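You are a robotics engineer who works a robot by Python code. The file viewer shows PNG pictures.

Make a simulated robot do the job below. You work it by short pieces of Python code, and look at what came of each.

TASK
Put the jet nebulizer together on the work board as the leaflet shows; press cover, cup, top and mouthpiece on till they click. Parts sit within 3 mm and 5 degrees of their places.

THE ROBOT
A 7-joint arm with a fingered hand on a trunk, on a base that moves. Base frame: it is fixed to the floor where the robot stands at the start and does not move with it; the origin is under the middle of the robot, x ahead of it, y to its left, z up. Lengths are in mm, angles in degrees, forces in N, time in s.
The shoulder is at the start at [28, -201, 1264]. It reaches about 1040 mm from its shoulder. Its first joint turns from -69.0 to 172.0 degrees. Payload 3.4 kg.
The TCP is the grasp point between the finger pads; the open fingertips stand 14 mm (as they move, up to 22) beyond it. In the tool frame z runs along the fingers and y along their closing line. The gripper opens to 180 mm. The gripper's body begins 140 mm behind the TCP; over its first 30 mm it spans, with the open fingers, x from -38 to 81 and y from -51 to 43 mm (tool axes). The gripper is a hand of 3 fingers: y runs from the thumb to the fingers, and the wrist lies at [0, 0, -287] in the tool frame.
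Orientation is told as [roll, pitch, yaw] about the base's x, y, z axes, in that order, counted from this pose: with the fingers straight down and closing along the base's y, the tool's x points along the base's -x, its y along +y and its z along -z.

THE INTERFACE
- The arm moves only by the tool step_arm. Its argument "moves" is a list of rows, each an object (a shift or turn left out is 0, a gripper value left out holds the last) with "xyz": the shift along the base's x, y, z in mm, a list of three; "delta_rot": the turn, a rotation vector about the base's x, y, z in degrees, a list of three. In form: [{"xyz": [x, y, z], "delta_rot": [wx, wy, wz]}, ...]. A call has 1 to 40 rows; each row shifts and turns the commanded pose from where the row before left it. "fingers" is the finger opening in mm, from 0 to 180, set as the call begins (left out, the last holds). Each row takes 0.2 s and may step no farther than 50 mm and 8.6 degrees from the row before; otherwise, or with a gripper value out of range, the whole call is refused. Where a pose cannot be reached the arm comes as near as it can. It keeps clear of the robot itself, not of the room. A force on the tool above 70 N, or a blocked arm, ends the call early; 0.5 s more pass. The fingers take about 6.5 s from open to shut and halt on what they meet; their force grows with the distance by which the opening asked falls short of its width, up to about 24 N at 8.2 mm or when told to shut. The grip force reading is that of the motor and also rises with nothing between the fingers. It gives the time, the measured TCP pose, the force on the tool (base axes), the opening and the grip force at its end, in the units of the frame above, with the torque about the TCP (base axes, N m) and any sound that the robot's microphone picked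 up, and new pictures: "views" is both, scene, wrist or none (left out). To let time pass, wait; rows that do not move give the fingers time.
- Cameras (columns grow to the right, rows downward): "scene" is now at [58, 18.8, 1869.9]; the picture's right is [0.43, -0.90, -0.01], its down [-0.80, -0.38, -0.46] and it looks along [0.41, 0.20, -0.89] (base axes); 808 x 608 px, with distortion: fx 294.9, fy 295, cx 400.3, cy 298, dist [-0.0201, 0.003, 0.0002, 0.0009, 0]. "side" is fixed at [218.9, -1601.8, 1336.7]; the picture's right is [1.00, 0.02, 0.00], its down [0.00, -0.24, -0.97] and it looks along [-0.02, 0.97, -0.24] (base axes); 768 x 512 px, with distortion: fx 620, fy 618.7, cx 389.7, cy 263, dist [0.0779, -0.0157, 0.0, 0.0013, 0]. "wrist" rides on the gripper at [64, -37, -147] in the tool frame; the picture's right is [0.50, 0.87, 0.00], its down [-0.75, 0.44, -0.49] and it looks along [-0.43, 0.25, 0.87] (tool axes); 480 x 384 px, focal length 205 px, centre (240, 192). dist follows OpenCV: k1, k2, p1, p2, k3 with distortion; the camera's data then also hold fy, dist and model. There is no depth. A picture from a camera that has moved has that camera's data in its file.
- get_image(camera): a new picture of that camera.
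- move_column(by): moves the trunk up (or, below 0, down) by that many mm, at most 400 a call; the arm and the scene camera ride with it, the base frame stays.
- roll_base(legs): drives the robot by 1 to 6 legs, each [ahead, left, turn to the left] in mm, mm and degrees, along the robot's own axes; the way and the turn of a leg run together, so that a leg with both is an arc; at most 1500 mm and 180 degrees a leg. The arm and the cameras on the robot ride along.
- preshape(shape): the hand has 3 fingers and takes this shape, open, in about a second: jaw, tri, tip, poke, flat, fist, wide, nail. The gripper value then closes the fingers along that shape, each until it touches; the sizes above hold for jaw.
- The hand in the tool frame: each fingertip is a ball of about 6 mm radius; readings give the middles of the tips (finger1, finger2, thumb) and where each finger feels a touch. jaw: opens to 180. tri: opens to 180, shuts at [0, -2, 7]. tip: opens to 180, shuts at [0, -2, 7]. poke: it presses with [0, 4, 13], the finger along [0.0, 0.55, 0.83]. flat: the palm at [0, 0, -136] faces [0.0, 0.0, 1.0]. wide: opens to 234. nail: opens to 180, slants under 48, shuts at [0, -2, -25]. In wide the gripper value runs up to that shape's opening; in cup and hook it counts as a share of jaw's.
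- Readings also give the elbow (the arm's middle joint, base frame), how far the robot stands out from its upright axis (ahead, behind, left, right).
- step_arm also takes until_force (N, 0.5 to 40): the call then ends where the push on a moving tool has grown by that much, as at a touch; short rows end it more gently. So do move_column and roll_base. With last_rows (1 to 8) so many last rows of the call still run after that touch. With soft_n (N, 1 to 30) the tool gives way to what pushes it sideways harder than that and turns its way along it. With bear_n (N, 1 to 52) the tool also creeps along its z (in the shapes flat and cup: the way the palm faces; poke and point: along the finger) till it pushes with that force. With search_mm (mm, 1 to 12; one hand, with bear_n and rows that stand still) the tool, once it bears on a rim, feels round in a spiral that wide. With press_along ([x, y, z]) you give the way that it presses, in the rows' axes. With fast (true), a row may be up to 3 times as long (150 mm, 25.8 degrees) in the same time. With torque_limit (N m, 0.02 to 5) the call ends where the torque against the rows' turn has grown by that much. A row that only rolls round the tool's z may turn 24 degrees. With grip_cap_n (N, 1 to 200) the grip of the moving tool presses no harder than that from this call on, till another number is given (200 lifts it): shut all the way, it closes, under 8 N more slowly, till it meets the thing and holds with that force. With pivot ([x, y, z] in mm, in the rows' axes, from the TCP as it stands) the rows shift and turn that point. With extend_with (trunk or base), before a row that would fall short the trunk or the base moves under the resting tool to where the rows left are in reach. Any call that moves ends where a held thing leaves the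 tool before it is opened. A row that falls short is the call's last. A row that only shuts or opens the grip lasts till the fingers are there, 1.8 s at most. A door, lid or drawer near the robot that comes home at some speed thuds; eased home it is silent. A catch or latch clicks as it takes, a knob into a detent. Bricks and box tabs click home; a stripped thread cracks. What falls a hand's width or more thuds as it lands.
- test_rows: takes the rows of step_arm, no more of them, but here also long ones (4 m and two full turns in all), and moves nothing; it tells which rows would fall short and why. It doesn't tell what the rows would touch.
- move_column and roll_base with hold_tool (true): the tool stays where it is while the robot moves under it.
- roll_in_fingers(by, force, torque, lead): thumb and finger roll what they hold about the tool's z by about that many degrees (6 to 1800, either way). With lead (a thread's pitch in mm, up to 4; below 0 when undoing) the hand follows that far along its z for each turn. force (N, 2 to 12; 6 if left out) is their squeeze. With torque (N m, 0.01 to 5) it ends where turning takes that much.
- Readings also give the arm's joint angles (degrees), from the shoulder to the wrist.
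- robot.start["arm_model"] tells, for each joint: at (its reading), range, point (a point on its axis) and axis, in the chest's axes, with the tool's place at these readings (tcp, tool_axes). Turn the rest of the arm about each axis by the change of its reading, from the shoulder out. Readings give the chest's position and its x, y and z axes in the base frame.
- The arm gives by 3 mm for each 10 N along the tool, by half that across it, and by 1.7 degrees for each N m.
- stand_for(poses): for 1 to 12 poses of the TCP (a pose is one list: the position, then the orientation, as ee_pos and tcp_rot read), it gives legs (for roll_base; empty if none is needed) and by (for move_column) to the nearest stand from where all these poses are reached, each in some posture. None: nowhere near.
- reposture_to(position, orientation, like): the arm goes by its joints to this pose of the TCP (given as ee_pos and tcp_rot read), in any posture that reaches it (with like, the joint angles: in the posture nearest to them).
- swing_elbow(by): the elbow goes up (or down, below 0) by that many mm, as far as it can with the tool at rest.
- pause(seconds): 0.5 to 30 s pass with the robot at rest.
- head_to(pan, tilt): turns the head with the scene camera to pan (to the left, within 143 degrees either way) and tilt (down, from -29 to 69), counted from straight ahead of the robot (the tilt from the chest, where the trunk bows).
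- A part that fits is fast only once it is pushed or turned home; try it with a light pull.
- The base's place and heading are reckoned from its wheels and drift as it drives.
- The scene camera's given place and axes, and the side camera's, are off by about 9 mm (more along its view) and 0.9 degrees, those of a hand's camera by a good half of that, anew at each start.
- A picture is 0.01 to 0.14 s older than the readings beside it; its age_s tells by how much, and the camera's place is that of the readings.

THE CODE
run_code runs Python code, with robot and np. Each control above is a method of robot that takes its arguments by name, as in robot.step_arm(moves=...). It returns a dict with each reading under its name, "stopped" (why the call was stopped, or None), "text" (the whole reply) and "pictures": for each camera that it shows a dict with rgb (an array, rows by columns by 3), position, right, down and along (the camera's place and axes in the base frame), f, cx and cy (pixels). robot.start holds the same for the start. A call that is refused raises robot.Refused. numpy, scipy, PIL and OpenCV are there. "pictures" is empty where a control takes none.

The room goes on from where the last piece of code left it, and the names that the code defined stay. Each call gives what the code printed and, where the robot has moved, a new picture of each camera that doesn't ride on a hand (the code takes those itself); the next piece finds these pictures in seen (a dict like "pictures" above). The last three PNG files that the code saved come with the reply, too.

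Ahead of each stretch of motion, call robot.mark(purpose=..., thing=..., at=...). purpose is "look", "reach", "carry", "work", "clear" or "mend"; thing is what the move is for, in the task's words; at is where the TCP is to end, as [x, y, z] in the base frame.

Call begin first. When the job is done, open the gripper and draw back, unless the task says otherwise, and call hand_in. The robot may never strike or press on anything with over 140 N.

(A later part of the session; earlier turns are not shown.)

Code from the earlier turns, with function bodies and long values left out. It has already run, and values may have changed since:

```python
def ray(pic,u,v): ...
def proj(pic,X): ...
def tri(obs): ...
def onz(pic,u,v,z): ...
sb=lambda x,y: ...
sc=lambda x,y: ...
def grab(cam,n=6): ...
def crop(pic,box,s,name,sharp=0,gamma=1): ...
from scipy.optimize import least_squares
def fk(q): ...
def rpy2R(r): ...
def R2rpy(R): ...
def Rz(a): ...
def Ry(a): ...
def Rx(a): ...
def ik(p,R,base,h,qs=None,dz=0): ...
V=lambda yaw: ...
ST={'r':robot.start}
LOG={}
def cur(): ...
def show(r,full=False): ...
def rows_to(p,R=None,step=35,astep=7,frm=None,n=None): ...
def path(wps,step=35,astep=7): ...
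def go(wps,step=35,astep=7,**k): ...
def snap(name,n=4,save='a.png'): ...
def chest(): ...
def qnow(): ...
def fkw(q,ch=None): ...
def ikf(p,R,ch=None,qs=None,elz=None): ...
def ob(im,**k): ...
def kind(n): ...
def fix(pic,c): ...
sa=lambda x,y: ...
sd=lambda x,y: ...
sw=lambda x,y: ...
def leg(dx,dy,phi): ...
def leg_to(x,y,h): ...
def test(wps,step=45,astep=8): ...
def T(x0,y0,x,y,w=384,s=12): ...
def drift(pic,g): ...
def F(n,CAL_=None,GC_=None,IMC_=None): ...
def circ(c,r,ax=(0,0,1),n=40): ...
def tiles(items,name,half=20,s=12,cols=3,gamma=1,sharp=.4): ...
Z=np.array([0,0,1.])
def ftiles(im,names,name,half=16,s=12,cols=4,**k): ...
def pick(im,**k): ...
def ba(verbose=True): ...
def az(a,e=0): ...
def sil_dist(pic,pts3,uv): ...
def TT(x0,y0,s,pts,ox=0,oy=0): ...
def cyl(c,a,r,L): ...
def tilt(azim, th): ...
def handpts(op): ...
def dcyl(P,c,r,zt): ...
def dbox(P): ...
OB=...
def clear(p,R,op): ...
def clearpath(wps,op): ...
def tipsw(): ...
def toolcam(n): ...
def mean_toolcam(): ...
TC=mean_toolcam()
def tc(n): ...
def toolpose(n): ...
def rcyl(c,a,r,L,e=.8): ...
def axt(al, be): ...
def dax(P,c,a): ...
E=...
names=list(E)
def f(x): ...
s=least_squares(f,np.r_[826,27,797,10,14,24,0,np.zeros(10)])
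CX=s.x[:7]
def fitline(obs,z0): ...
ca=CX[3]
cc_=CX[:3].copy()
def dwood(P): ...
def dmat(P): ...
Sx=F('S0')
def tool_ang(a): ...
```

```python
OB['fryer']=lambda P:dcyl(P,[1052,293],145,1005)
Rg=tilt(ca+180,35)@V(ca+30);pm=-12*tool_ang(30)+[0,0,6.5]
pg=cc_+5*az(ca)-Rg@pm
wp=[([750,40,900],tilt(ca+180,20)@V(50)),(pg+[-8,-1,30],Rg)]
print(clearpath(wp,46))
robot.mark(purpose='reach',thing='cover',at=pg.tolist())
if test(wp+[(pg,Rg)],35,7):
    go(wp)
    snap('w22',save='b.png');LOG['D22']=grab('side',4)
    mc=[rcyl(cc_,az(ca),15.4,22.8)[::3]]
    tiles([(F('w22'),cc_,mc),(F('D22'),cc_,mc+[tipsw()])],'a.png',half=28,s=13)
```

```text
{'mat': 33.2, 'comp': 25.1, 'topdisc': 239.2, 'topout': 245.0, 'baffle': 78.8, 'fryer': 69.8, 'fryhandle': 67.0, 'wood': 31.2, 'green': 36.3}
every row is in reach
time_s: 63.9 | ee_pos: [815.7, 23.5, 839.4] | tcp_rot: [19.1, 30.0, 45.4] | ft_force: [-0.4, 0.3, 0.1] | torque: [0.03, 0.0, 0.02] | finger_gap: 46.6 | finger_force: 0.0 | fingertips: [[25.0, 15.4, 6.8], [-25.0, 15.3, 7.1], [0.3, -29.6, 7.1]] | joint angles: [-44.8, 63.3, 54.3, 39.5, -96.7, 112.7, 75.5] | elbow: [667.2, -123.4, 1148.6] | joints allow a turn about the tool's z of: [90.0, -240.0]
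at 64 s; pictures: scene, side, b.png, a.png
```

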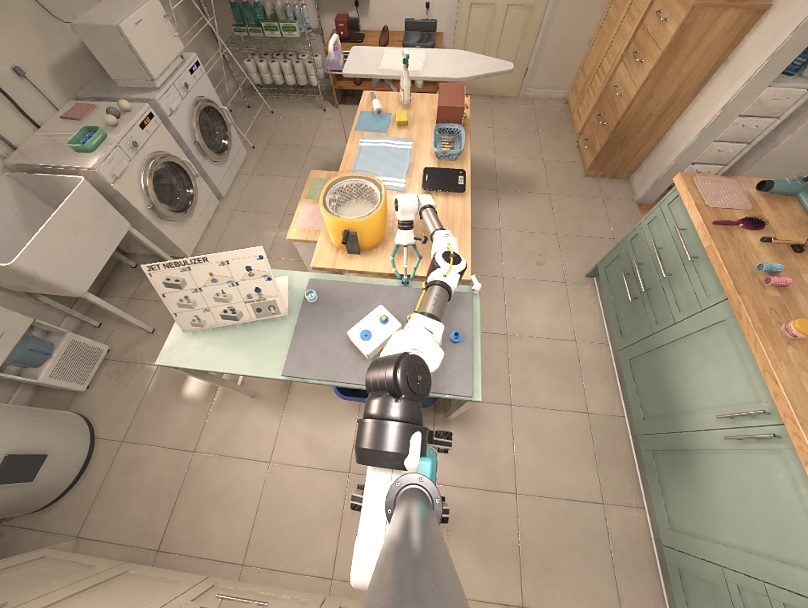

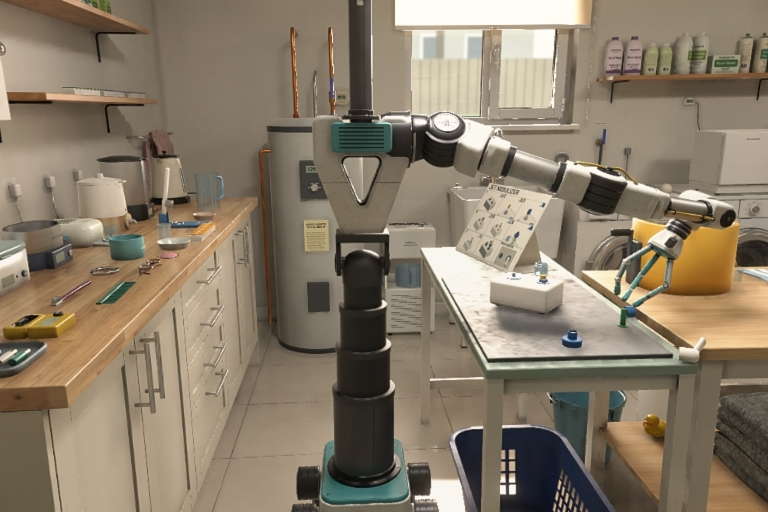

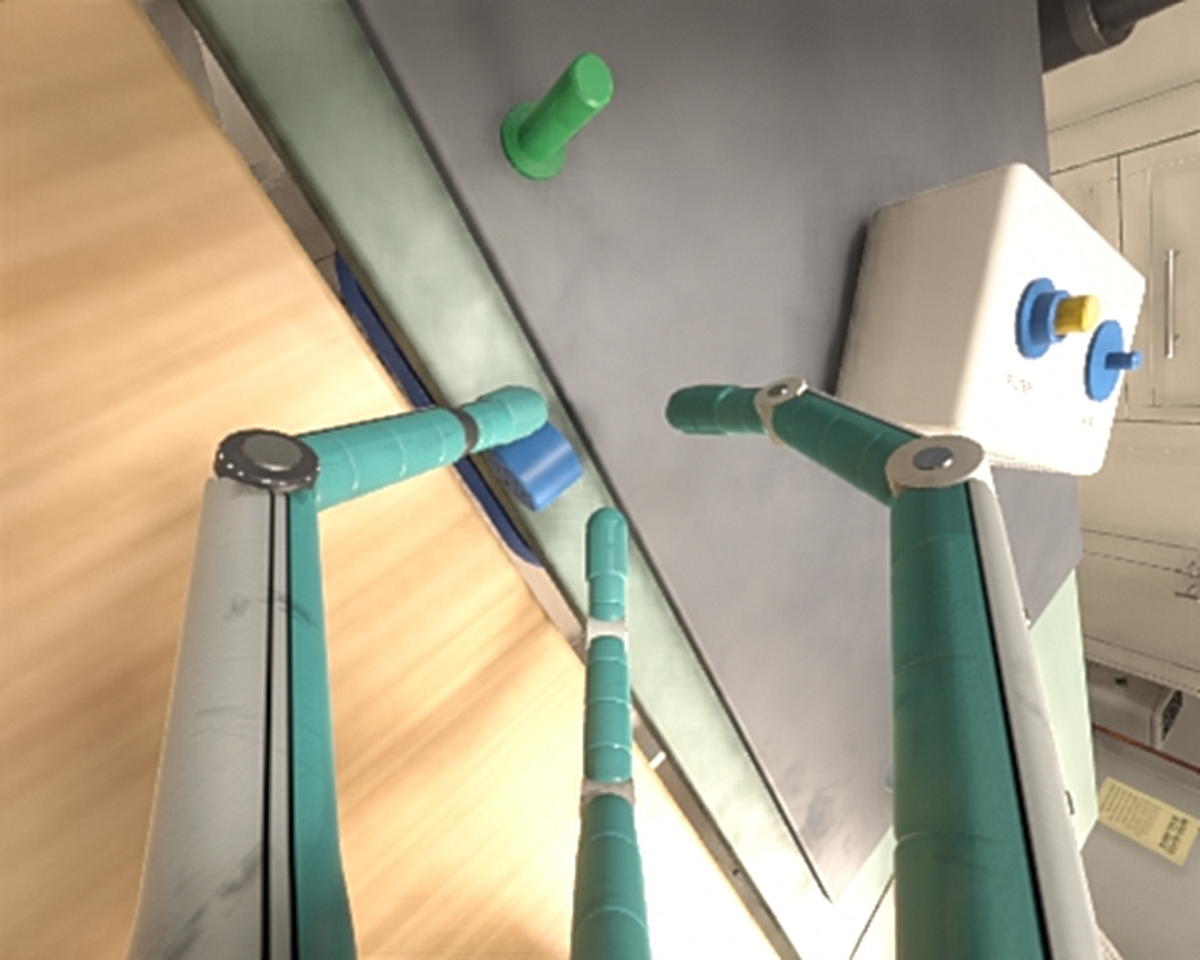

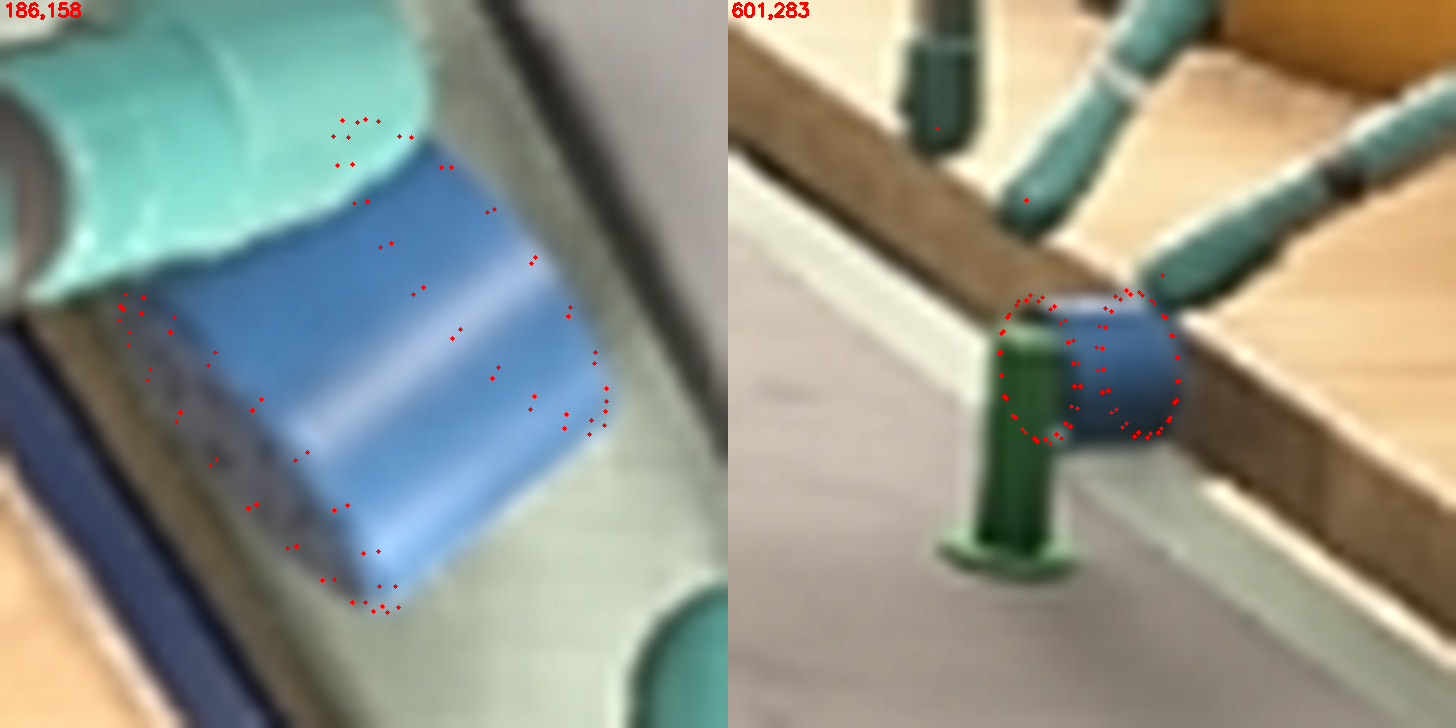

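```python
go([(pg+[-2,0,12],Rg,9),(pg+[0,0,-.5],Rg,3)],until_force=3)
snap('w23',save=None);LOG['D23']=grab('side',4)
Cf=np.stack([az(ca),az(ca+90),Z],1)
print((tipsw()-cc_)@Cf);p,R=toolpose('w23');print((p+np.array(ST['r']['fingertips'])@R.T-cc_)@Cf)
tiles([(F('w23'),cc_,mc+[p+np.array(ST['r']['fingertips'])@R.T]),(F('D23'),cc_,mc+[tipsw()])],'a.png',half=40,s=9)
```

```text
time_s: 66.2 | ee_pos: [824.9, 28.0, 809.4] | tcp_rot: [19.3, 30.1, 45.4] | ft_force: [-0.5, -0.3, 0.2] | torque: [-0.01, 0.02, 0.0] | finger_gap: 46.6 | finger_force: 0.1 | fingertips: [[25.0, 15.4, 6.8], [-25.0, 15.3, 7.1], [0.3, -29.6, 7.1]] | joint angles: [-36.9, 66.5, 41.2, 29.6, -93.8, 108.7, 70.3] | elbow: [673.3, -93.1, 1144.0] | joints allow a turn about the tool's z of: [100.0, -240.0]
[[-28.    2.   24.3]
 [  7.2  26.9  -1. ]
 [  7.6 -24.7  -1.2]]
[[-27.1   1.1  24.4]
 [  8.1  25.9  -0.9]
 [  8.5 -25.6  -1. ]]
at 66 s; pictures: scene, side, a.png
```

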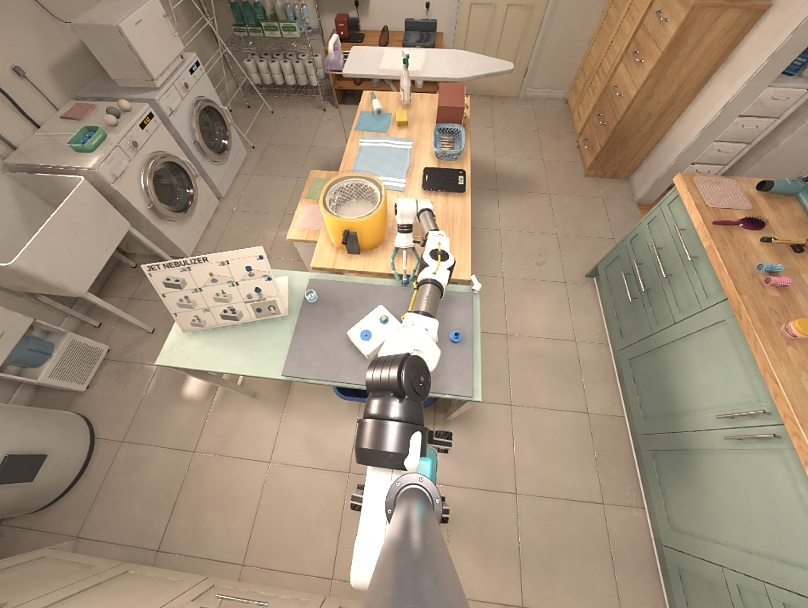

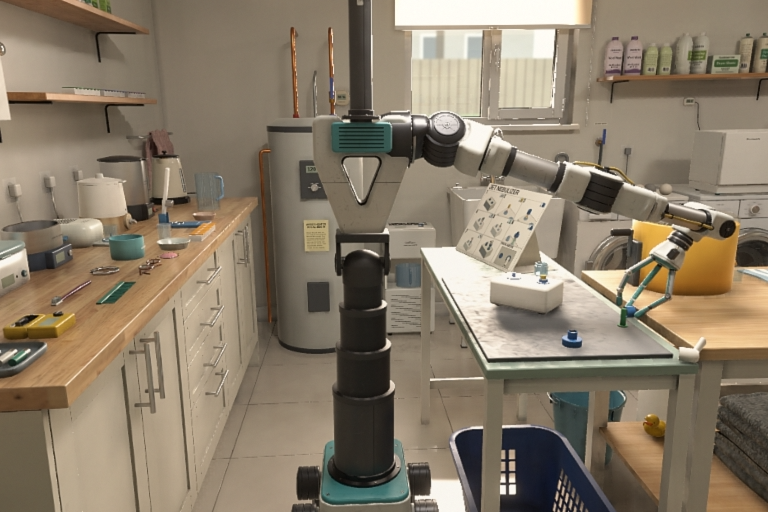

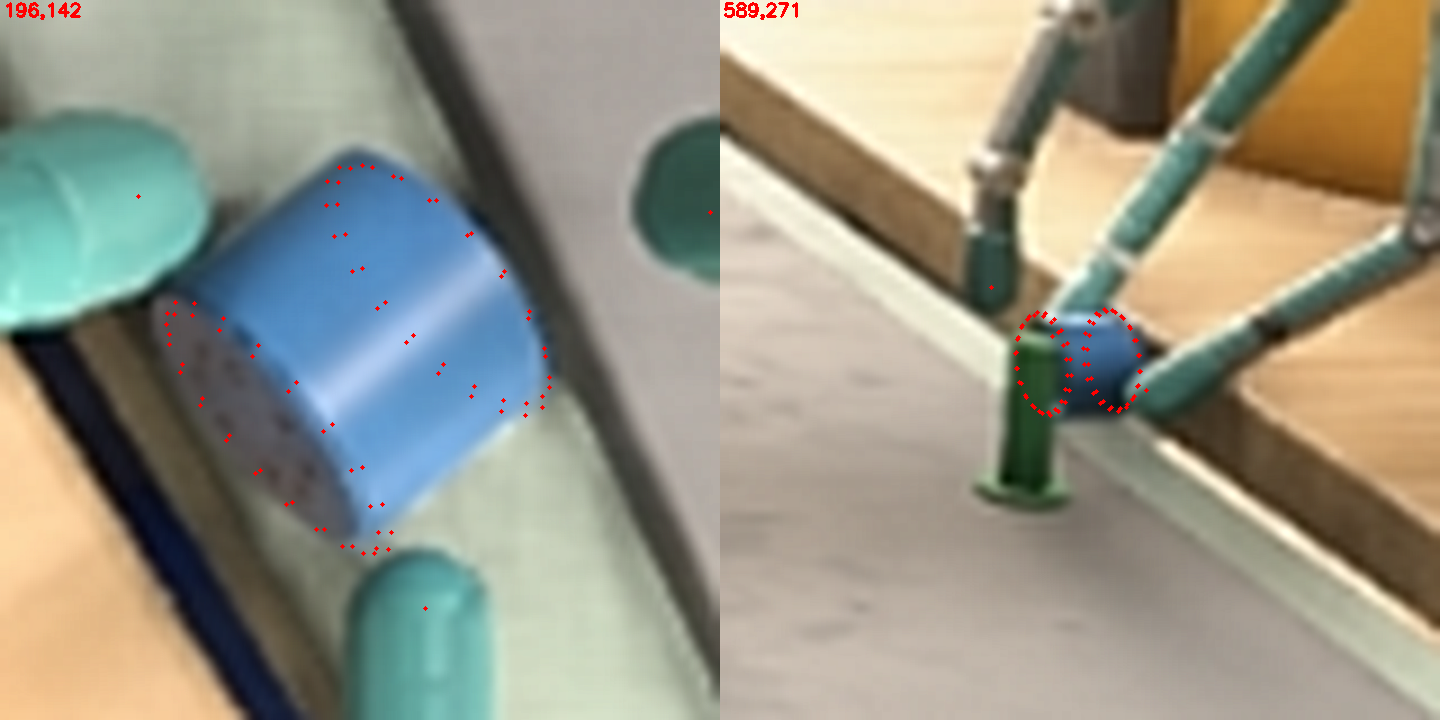

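```python
d=Cf@[-.3,-.9,-.8]
r=robot.step_arm(moves=[{'xyz':d.tolist()}]+[{}]*7,fingers=28,grip_cap_n=10);show(r)
snap('w24',save=None);LOG['D24']=grab('side',4)
p,R=toolpose('w24');print((p+np.array(ST['r']['fingertips'])@R.T-cc_)@Cf)
tiles([(F('w24'),cc_,mc+[p+np.array(ST['r']['fingertips'])@R.T]),(F('D24'),cc_,mc+[tipsw()])],'a.png',half=40,s=9)
```

```text
time_s: 68.5 | ee_pos: [824.0, 27.5, 807.8] | tcp_rot: [19.2, 30.1, 45.4] | ft_force: [0.4, 0.5, -0.4] | mean force: [0.0, 0.04, -0.08] | torque: [-0.02, 0.01, 0.04] | finger_gap: 30.3 | finger_force: 7.5 | fingertips: [[9.8, 5.8, 4.5], [-19.2, 10.6, 6.9], [0.0, -21.3, 7.2]] | touch: [-, [-17.5, 9.0, 7.6], [-1.8, -17.4, 7.2]] | joint angles: [-37.4, 66.3, 41.5, 29.9, -93.7, 108.6, 70.3] | elbow: [670.9, -94.8, 1142.1] | joints allow a turn about the tool's z of: [100.0, -240.0]
[[-12.5   0.1  13.2]
 [  4.7  18.7  -2. ]
 [  4.  -18.5  -1.6]]
at 69 s; pictures: scene, side, a.png
```

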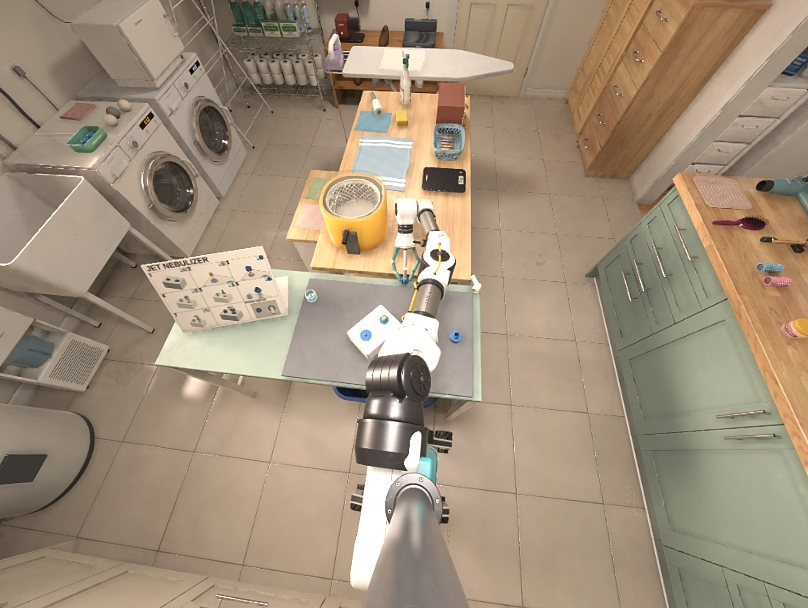

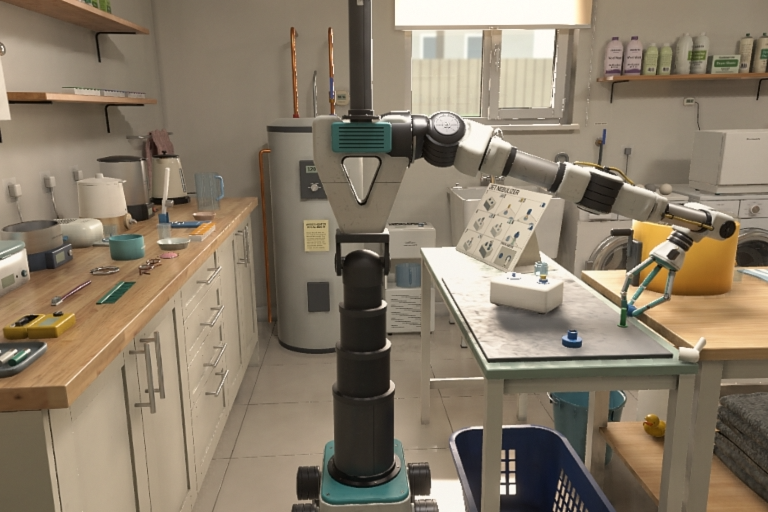

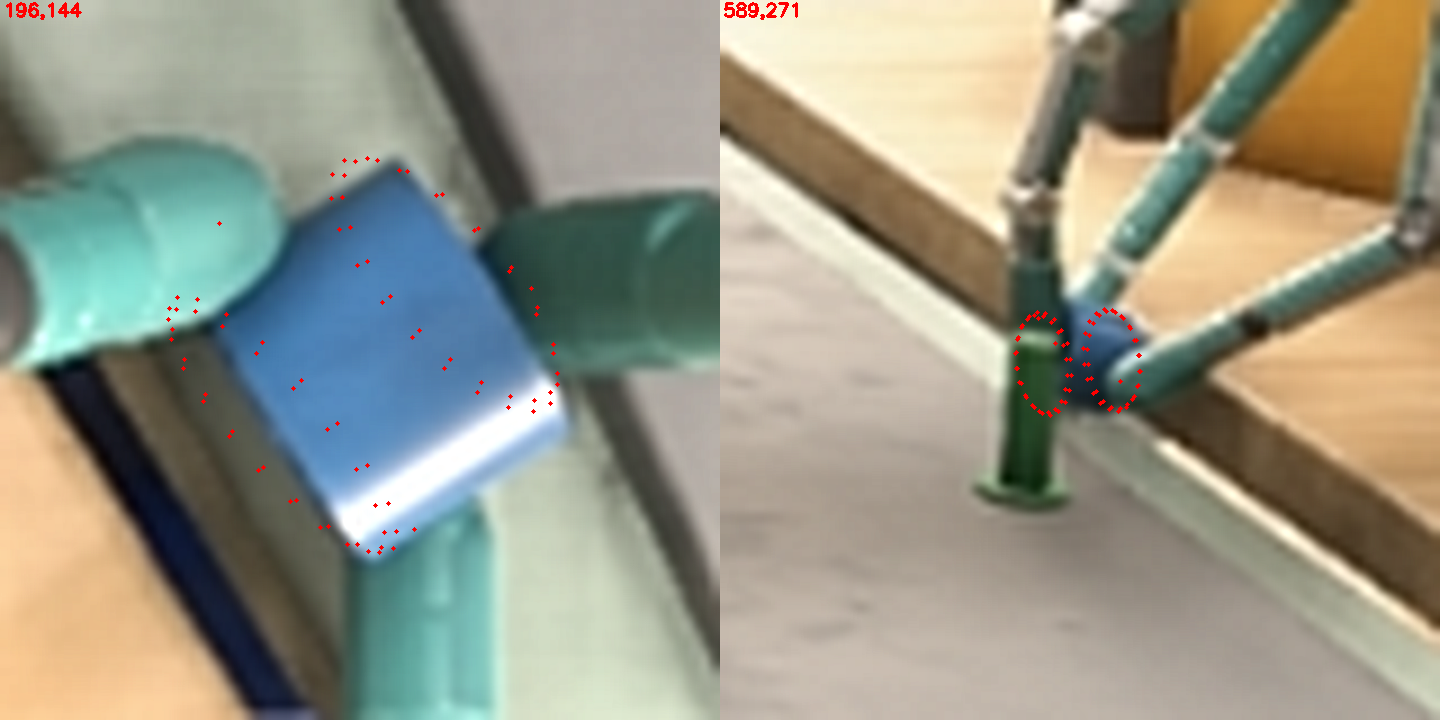

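```python
robot.mark(purpose='carry',thing='cover',at=[665,-95,815])
r=robot.step_arm(moves=[{'xyz':[-1,0,3]},{'xyz':[-2,0,4]},{},{},{},{}]);show(r)
snap('w25',n=8,save=None);LOG['D25']=grab('side',4)
tiles([(tc('w24'),[240,184]),(tc('w25'),[240,184])],'a.png',half=30,s=13)
tiles([(F('D25'),cc_,[tipsw()])],'b.png',half=25,s=14)
```

```text
time_s: 70.4 | ee_pos: [821.7, 26.6, 813.6] | tcp_rot: [19.2, 30.1, 45.4] | ft_force: [-0.2, 0.3, 0.4] | mean force: [-0.12, -0.04, 0.04] | torque: [0.05, 0.02, 0.03] | finger_gap: 29.1 | finger_force: 5.8 | fingertips: [[9.4, 4.5, 4.3], [-18.0, 11.7, 6.6], [0.0, -21.3, 7.2]] | touch: [[7.9, 5.8, -2.6], [-15.8, 9.5, 7.2], [-2.2, -17.3, 7.1]] | joint angles: [-40.5, 65.6, 44.3, 32.9, -93.0, 109.0, 72.0] | elbow: [670.2, -103.6, 1147.3] | joints allow a turn about the tool's z of: [100.0, -240.0]
at 70 s; pictures: scene, side, a.png, b.png
```

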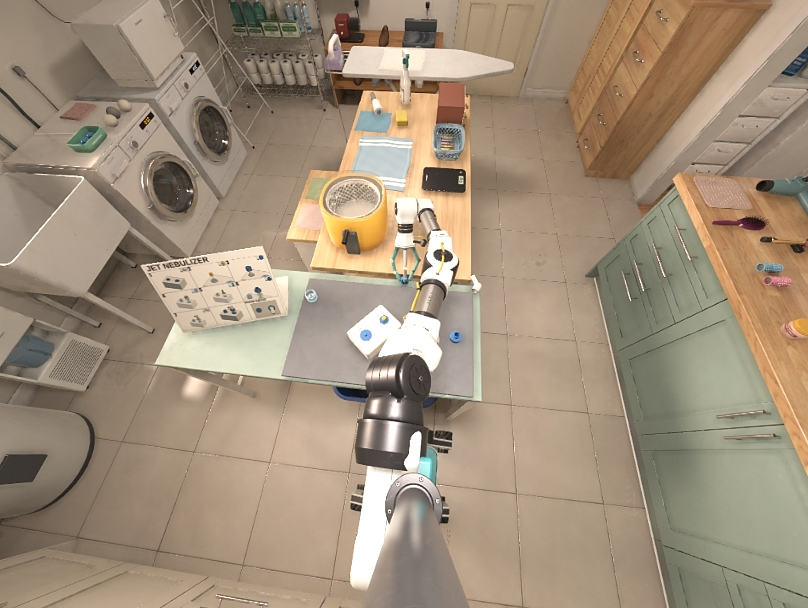

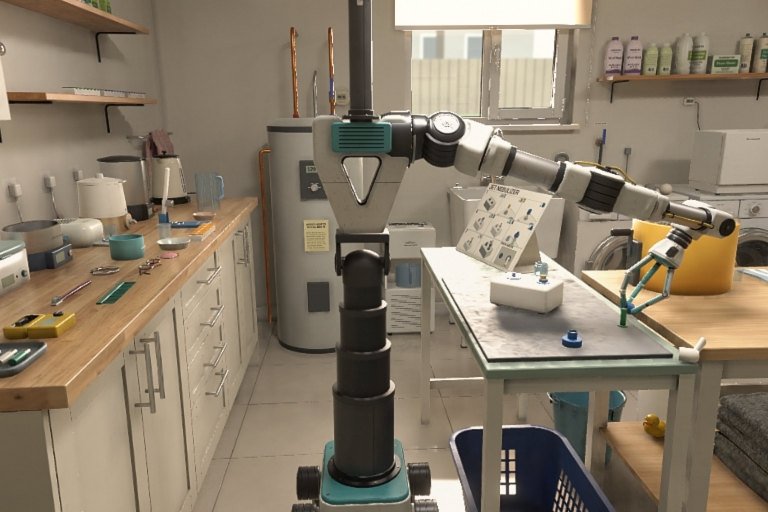

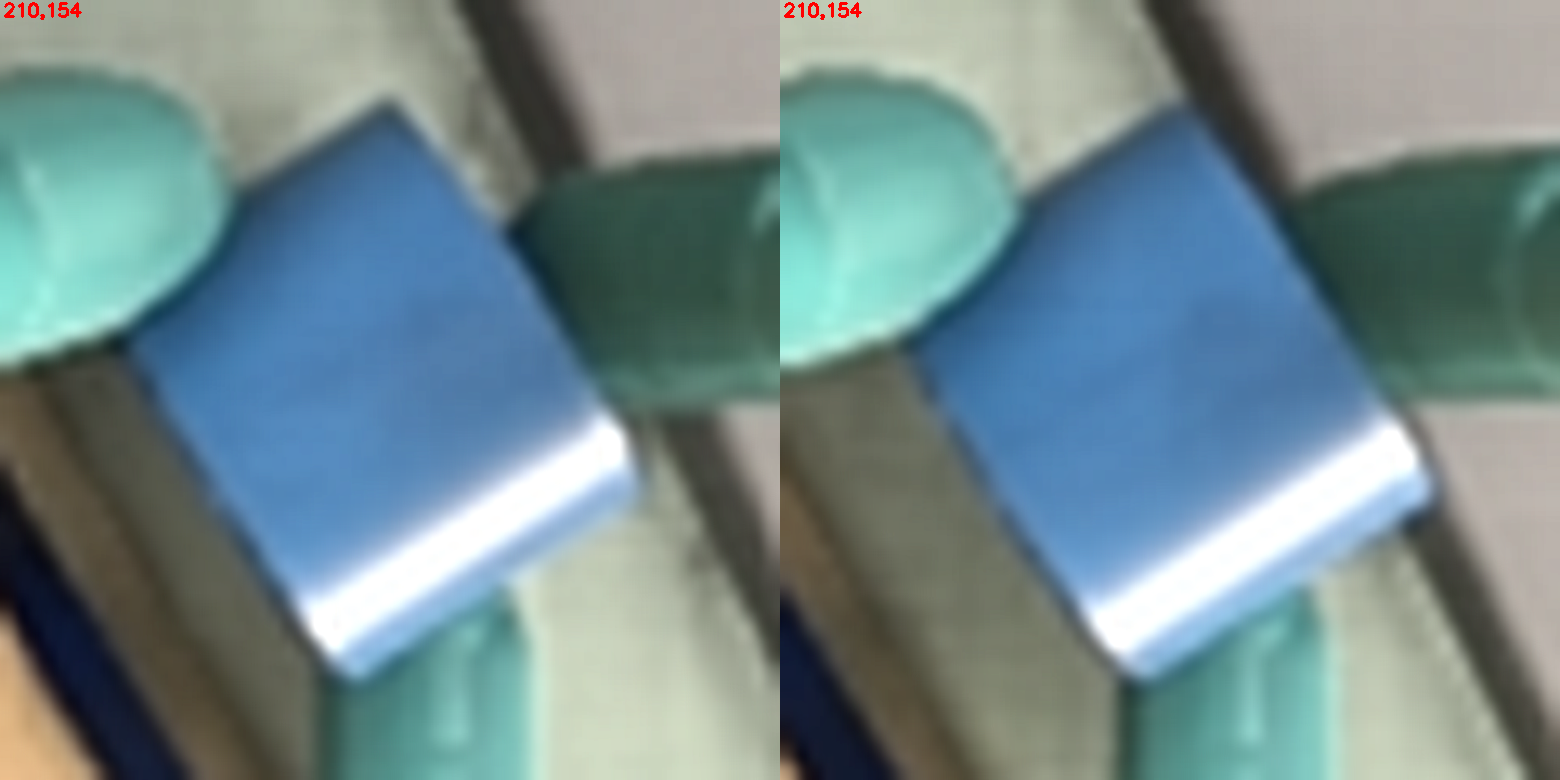

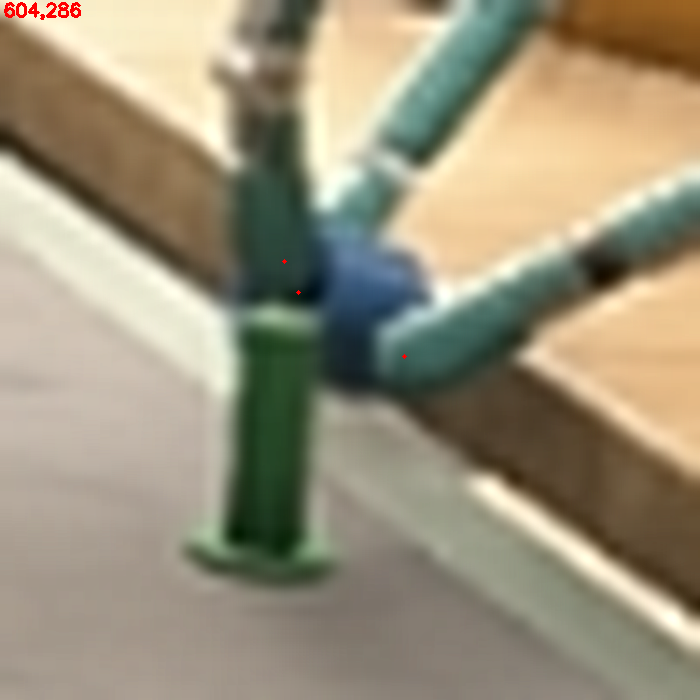

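```python
e=TT(210,154,13,[(1050,178),(1100,145),(1160,107),(1215,120),(1280,215),(1350,320),(1405,415),(1432,470),(1400,527),(1320,572),(1230,630),(1165,672),(1100,655),(1040,562),(980,470),(925,385),(930,332)][:-1],780)
tips=np.array(ST['r']['fingertips'])
def axc(ph,el): return np.cos(np.radians(el))*tool_ang(ph)+[0,0,np.sin(np.radians(el))]  # closed -> open
def f(x):
    a=axc(x[3],x[4]);c=np.array(x[:3]);mid=(tips[1]+tips[2])/2
    return np.r_[sil_dist(TC,rcyl(c,a,x[5],x[6]),e)/.3,np.cross(mid-c,a)/2,(x[5]-15.3)/.3]
s=least_squares(f,[-5,-3,7,30,14,15.3,24]);print(s.x,s.fun);CH=s.x.copy();ch_a=axc(CH[3],CH[4])
p,R=cur();print(R@ch_a)
for loc,d in (([665,-90],310),([680,-70],320),([670,-80],325)):
    Rl=tilt(d+180,CH[4])@V(d+CH[3]);cl=np.array([*loc,791.8+15.3]);pl=cl-Rl@CH[:3]
    wp=[(p+[-6,0,18],R,10),([760,10,850],tilt(175,22)@V(22)),(pl+[0,0,20],Rl)]
    Rg2=tilt(d+180,57)@V(d+30);pg2=cl+8*az(d)+[0,0,-7]-Rg2@(-10.3*tool_ang(30)+[0,0,7])
    print(loc,d,Rl@ch_a,clearpath(wp,30),ikf(pl,Rl),ikf(pg2,Rg2),clear(pg2,Rg2,44))
    test(wp+[(pl,Rl),(pl+[0,0,10],Rl),(pg2+[0,0,5],Rg2)],35,7)
```

```text
[-4.2 -1.   6.9 30.7 14.7 15.6 23.6] [-0.1  0.2  0.2  0.2 -0.6  0.1  0.1  0.1  0.8 -0.4 -0.1  0.1  0.6 -0.6
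 -0.4  0.5 -0.5  0.6  0.4  0.9]
[-0.9 -0.2  0.4]
[665, -90] 310 [-0.6  0.8 -0. ] {'mat': 23.1, 'comp': 59.8, 'topdisc': 67.1, 'topout': 72.5, 'baffle': 23.2, 'fryer': 58.9, 'fryhandle': 96.0, 'wood': 19.9, 'green': 22.5} (array([ -53.4,    9.1,   82.2,  106.4, -109.2,  100.2,  141.8]), 0.0, array([ 423.6, -353.7, 1044.3])) (array([-56.7,  19.4,  68.1,  62.4, -67.4, 103.1, 113. ]), 0.0, array([ 486.3, -338.1, 1067. ])) {'mat': -2.0, 'comp': 85.4, 'topdisc': 40.5, 'topout': 52.4, 'baffle': 27.8, 'fryer': 354.2, 'fryhandle': 270.9, 'wood': 106.4, 'green': 8.8}
every row is in reach
[680, -70] 320 [-0.8  0.6 -0. ] {'mat': 23.1, 'comp': 57.3, 'topdisc': 91.2, 'topout': 98.6, 'baffle': 23.3, 'fryer': 58.9, 'fryhandle': 96.0, 'wood': 19.9, 'green': 22.5} (array([ -54. ,   14.9,   79.5,  103. , -108.4,  100.5,  135.1]), 0.0, array([ 460.1, -342.9, 1052.4])) (array([-57.1,  29.2,  61.7,  55.4, -65.7, 105.7, 106.5]), 0.0, array([ 540.7, -306.7, 1082.3])) {'mat': -2.0, 'comp': 82.7, 'topdisc': 75.7, 'topout': 88.5, 'baffle': -11.2, 'fryer': 315.0, 'fryhandle': 238.4, 'wood': 84.3, 'green': 8.8}
every row is in reach
[670, -80] 325 [-0.8  0.6 -0. ] {'mat': 23.1, 'comp': 57.2, 'topdisc': 80.1, 'topout': 86.8, 'baffle': 23.0, 'fryer': 58.9, 'fryhandle': 96.0, 'wood': 19.9, 'green': 22.5} (array([ -55.1,   13.9,   79.3,  104. , -108.1,  101. ,  130.2]), 0.0, array([ 454.2, -349.2, 1056.9])) (array([-58.4,  30.7,  59.6,  55.1, -65.9, 107.3, 102.7]), 0.0, array([ 548.1, -305.3, 1090.2])) {'mat': -2.0, 'comp': 81.7, 'topdisc': 66.4, 'topout': 79.4, 'baffle': -5.0, 'fryer': 321.1, 'fryhandle': 246.5, 'wood': 86.5, 'green': 8.8}
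every row is in reach
at 70 s; pictures: scene, side
```

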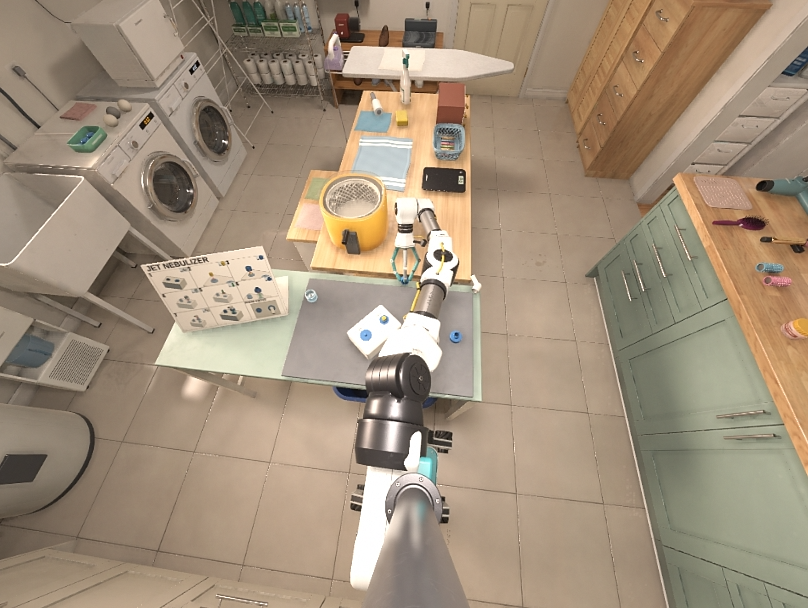

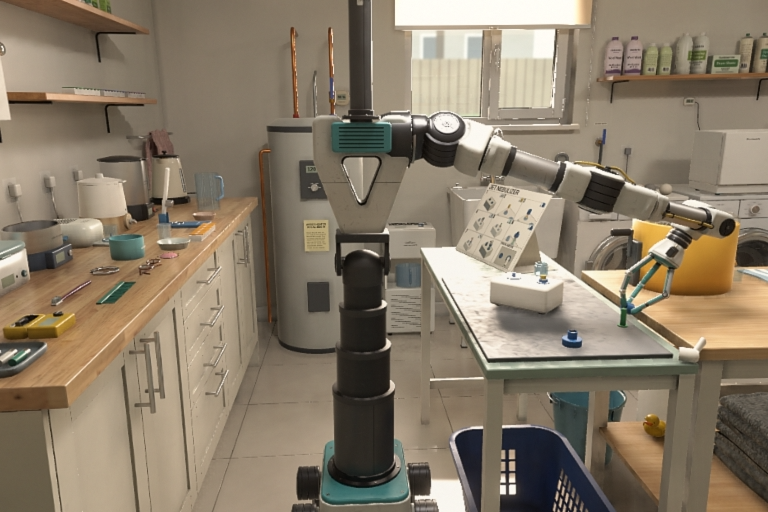

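```python
d=307;Rl=tilt(d+180,CH[4])@V(d+CH[3]);cl=np.array([665,-85,791.8+15.3]);pl=cl-Rl@CH[:3]
wp=[(p+[-6,0,16],R,10),([745,10,838],tilt(172,22)@V(20)),(pl+[0,0,12],Rl)]
print(clearpath(wp,30))
if test(wp+[(pl,Rl)],35,7):
    r=go(wp)
    if not r['stopped']:
        go([(pl+[0,0,-4],Rl,2)],until_force=2.5)
    snap('w26',n=6,save='b.png');LOG['D26']=grab('side',4)
    mc=[rcyl(cl,az(d),15.4,23.6)[::3]]
    tiles([(F('w26'),cl,mc),(F('D26'),cl,mc+[tipsw()])],'a.png',half=30,s=12)
print(pl)
```

```text
{'mat': 18.3, 'comp': 56.0, 'topdisc': 67.3, 'topout': 73.6, 'baffle': 25.3, 'fryer': 58.4, 'fryhandle': 96.0, 'wood': 19.0, 'green': 21.5}
every row is in reach
time_s: 73.9 | ee_pos: [660.7, -85.7, 828.6] | tcp_rot: [7.5, 12.4, -21.6] | ft_force: [-0.6, -0.2, 0.3] | torque: [0.01, 0.01, -0.02] | finger_gap: 30.1 | finger_force: 7.0 | fingertips: [[9.4, 5.4, 5.2], [-18.0, 11.7, 6.6], [0.1, -22.2, 6.6]] | touch: [-, [-15.7, 9.6, 6.8], [-2.1, -18.2, 7.0]] | joint angles: [-57.2, 9.3, 81.2, 109.0, -105.9, 97.5, 147.6] | elbow: [426.1, -365.3, 1065.0] | joints allow a turn about the tool's z of: [30.0, -320.0]
time_s: 76.2 | ee_pos: [660.8, -83.4, 815.1] | tcp_rot: [7.6, 12.5, -21.4] | ft_force: [0.4, -0.4, 0.8] | torque: [-0.02, -0.01, -0.03] | finger_gap: 30.9 | finger_force: 5.0 | fingertips: [[10.7, 6.0, 5.4], [-18.0, 11.7, 6.6], [0.1, -22.2, 6.6]] | touch: [-, [-16.4, 8.3, 7.0], [-2.4, -18.3, 7.1]] | joint angles: [-56.6, 9.1, 79.9, 107.9, -106.9, 96.3, 146.6] | elbow: [423.0, -365.8, 1061.0] | joints allow a turn about the tool's z of: [30.0, -320.0] | stopped in row 9: the force on the tool changed by as much as was asked; the commanded pose now lies on the row's line, as far along as the tool got
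[662.6 -84.  814.8]
at 76 s; pictures: scene, side, b.png, a.png
```

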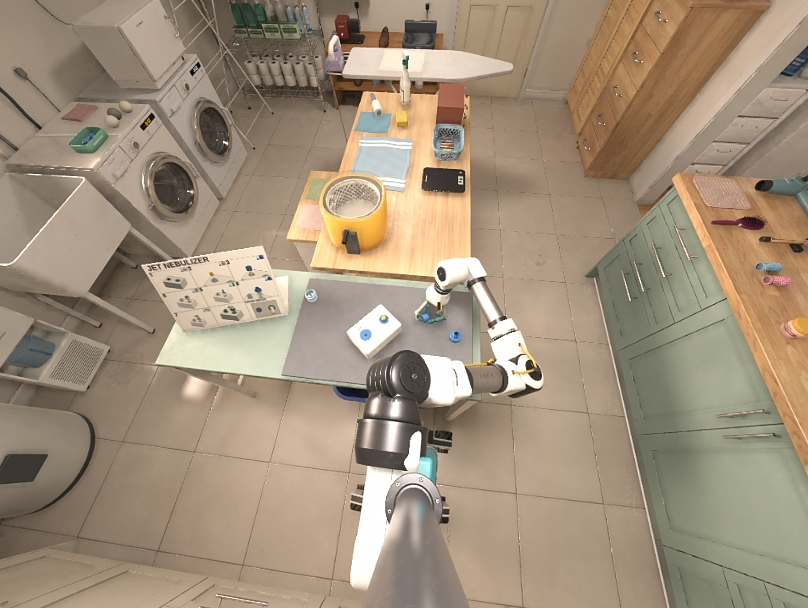

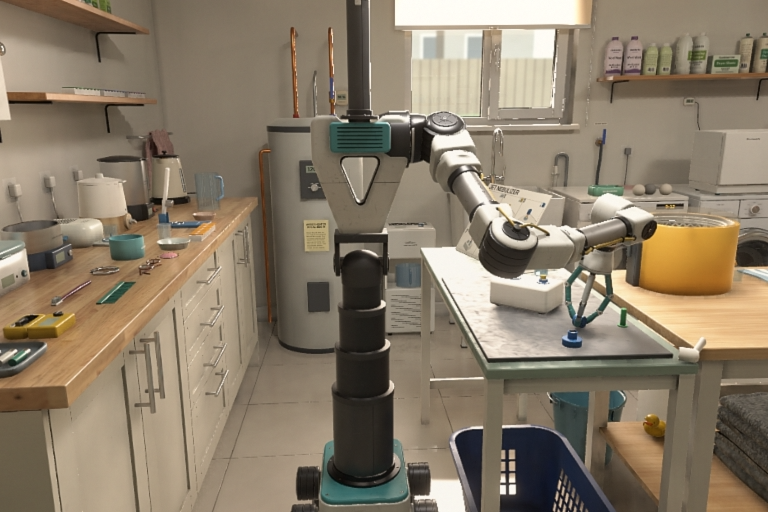

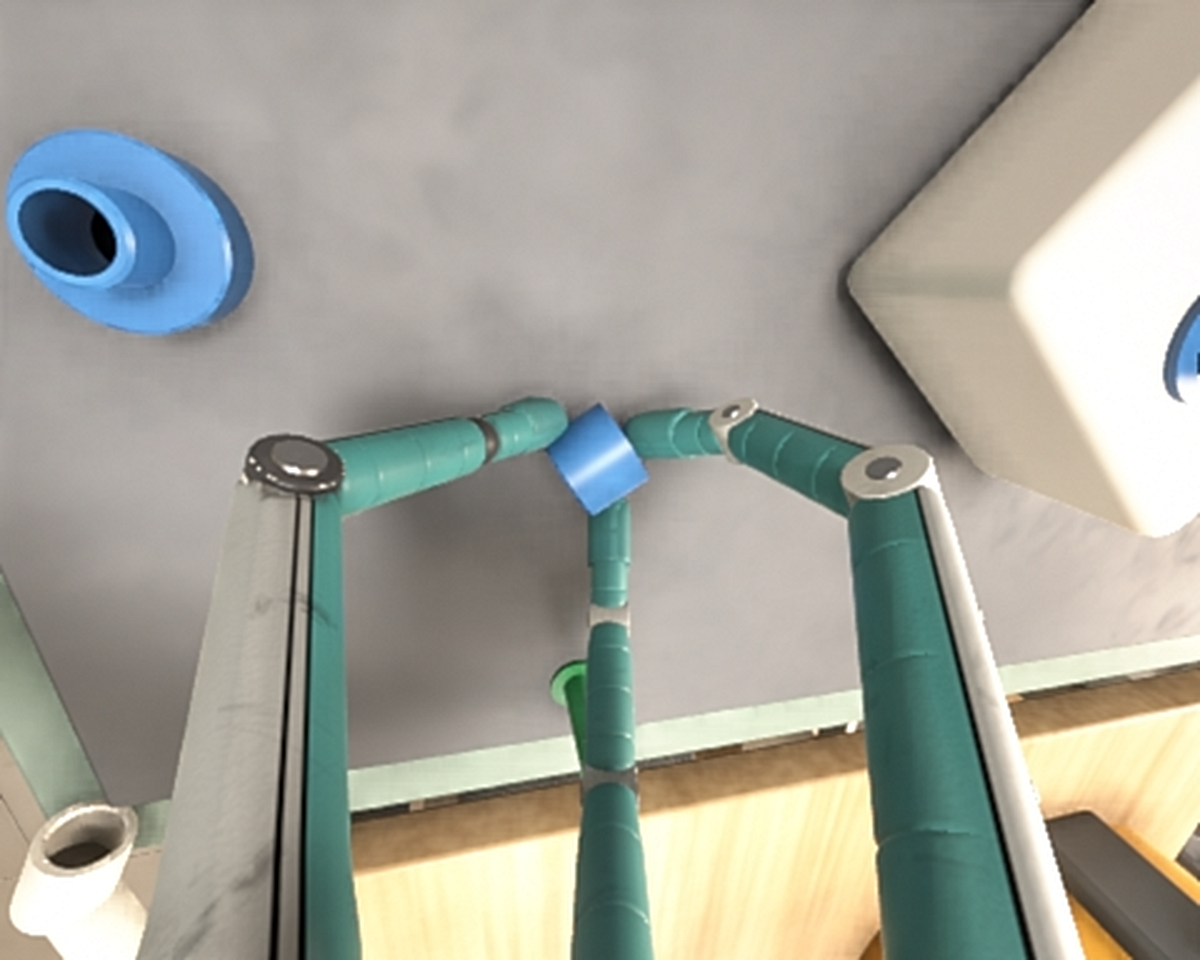

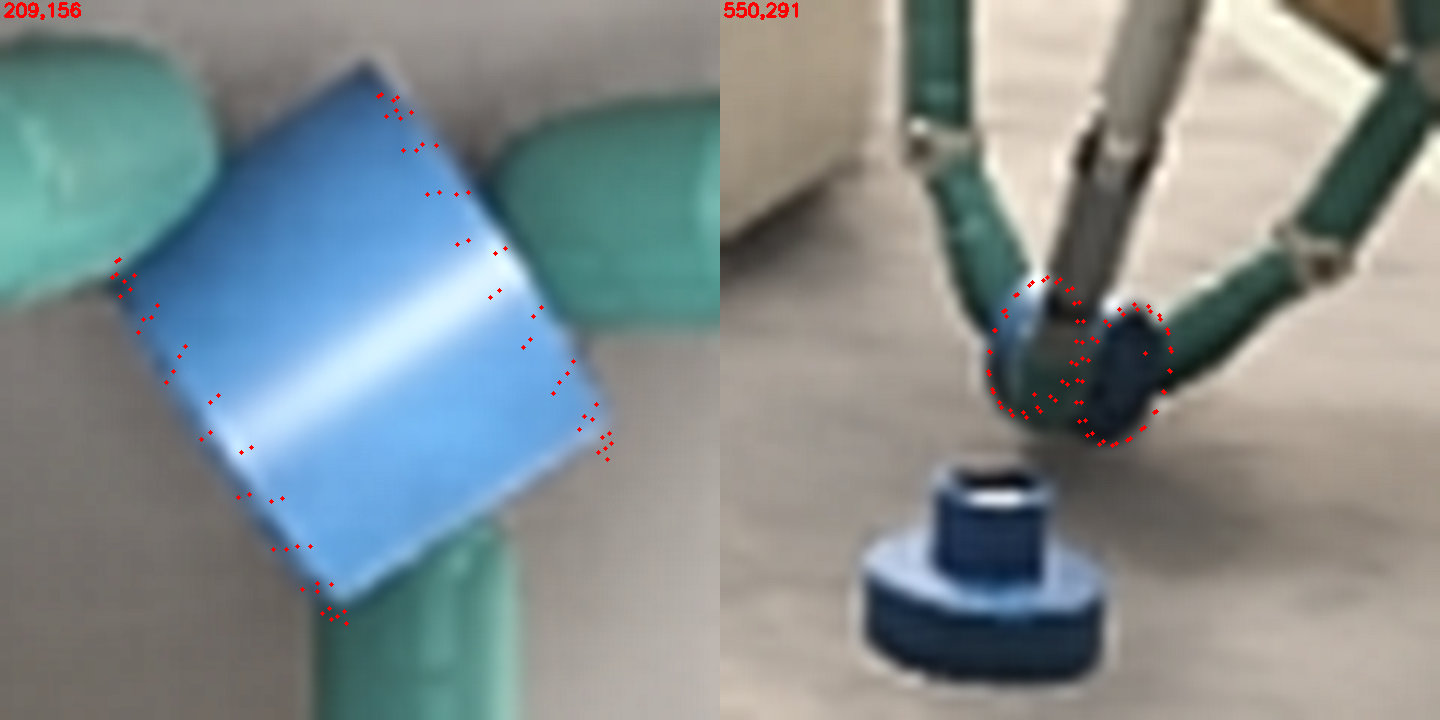

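```python
p,R=toolpose('w26')
e=TT(209,156,12,[(240,150),(300,102),(345,70),(400,90),(460,165),(550,300),(605,400),(570,455),(480,515),(380,585),(310,595),(230,480),(160,380),(115,310)])
def fitlying(obs,x0):
    def f(x):
        C=rcyl(np.array([x[0],x[1],x[3]]),az(x[2]),15.4,23.6)
        return np.r_[np.concatenate([sil_dist(F(n),C,e) for n,e in obs])/.3,(x[3]-807.2)/.5]
    s=least_squares(f,x0);print(s.x,s.fun);return s.x
x=fitlying([('w26',e)],[665,-85,307,807])
cl=np.array([x[0],x[1],807.2]);d=x[2]
def Rcov(th): return tilt(d+180,th)@V(d+30)
pmo=-15*tool_ang(30)+[0,0,7]
p,R=cur();m0=p+R@pmo;m1=cl+9*az(d)+[0,0,-3]
wp=[]
for t in (1/3,2/3,1):
    Rt=Rcov(15+44*t);wp.append((m0+(m1-m0)*t-Rt@pmo,Rt))
print(m0,m1,clearpath(wp,48))
robot.mark(purpose='reach',thing='cover',at=wp[-1][0].tolist())
if test(wp,35,5):
    r=robot.step_arm(moves=[{},{},{},{}]+path(wp,35,5),fingers=49);show(r)
    snap('w27',n=6,save='b.png');LOG['D27']=grab('side',4)
    mc=[rcyl(cl,az(d),15.4,23.6)[::3]]
    tiles([(F('w27'),cl,mc),(F('D27'),cl,mc+[tipsw()])],'a.png',half=30,s=12)
```

```text
[662.9 -86.2 309.3 808.2] [-0.5  1.1  1.4  0.6  1.5  1.2  0.2  0.7  0.5  1.   2.3 -0.1  0.4  1.1
  2.1]
[668.6 -93.5 804.5] [668.6 -93.1 804.2] {'mat': 5.1, 'comp': 48.6, 'topdisc': 40.2, 'topout': 50.4, 'baffle': 25.5, 'fryer': 347.3, 'fryhandle': 262.5, 'wood': 109.4, 'green': 15.9}
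every row is in reach
time_s: 81.2 | ee_pos: [669.6, -90.8, 820.2] | tcp_rot: [39.9, 47.9, -2.4] | ft_force: [-1.1, 0.8, -0.1] | torque: [0.02, 0.05, 0.04] | finger_gap: 50.1 | finger_force: 0.1 | fingertips: [[26.7, 14.9, 6.6], [-27.2, 16.1, 7.9], [0.3, -31.3, 6.4]] | joint angles: [-50.4, 17.3, 76.7, 62.9, -75.1, 109.5, 116.2] | elbow: [469.2, -323.0, 1038.9] | joints allow a turn about the tool's z of: [60.0, -280.0]
at 81 s; pictures: scene, side, b.png, a.png
```

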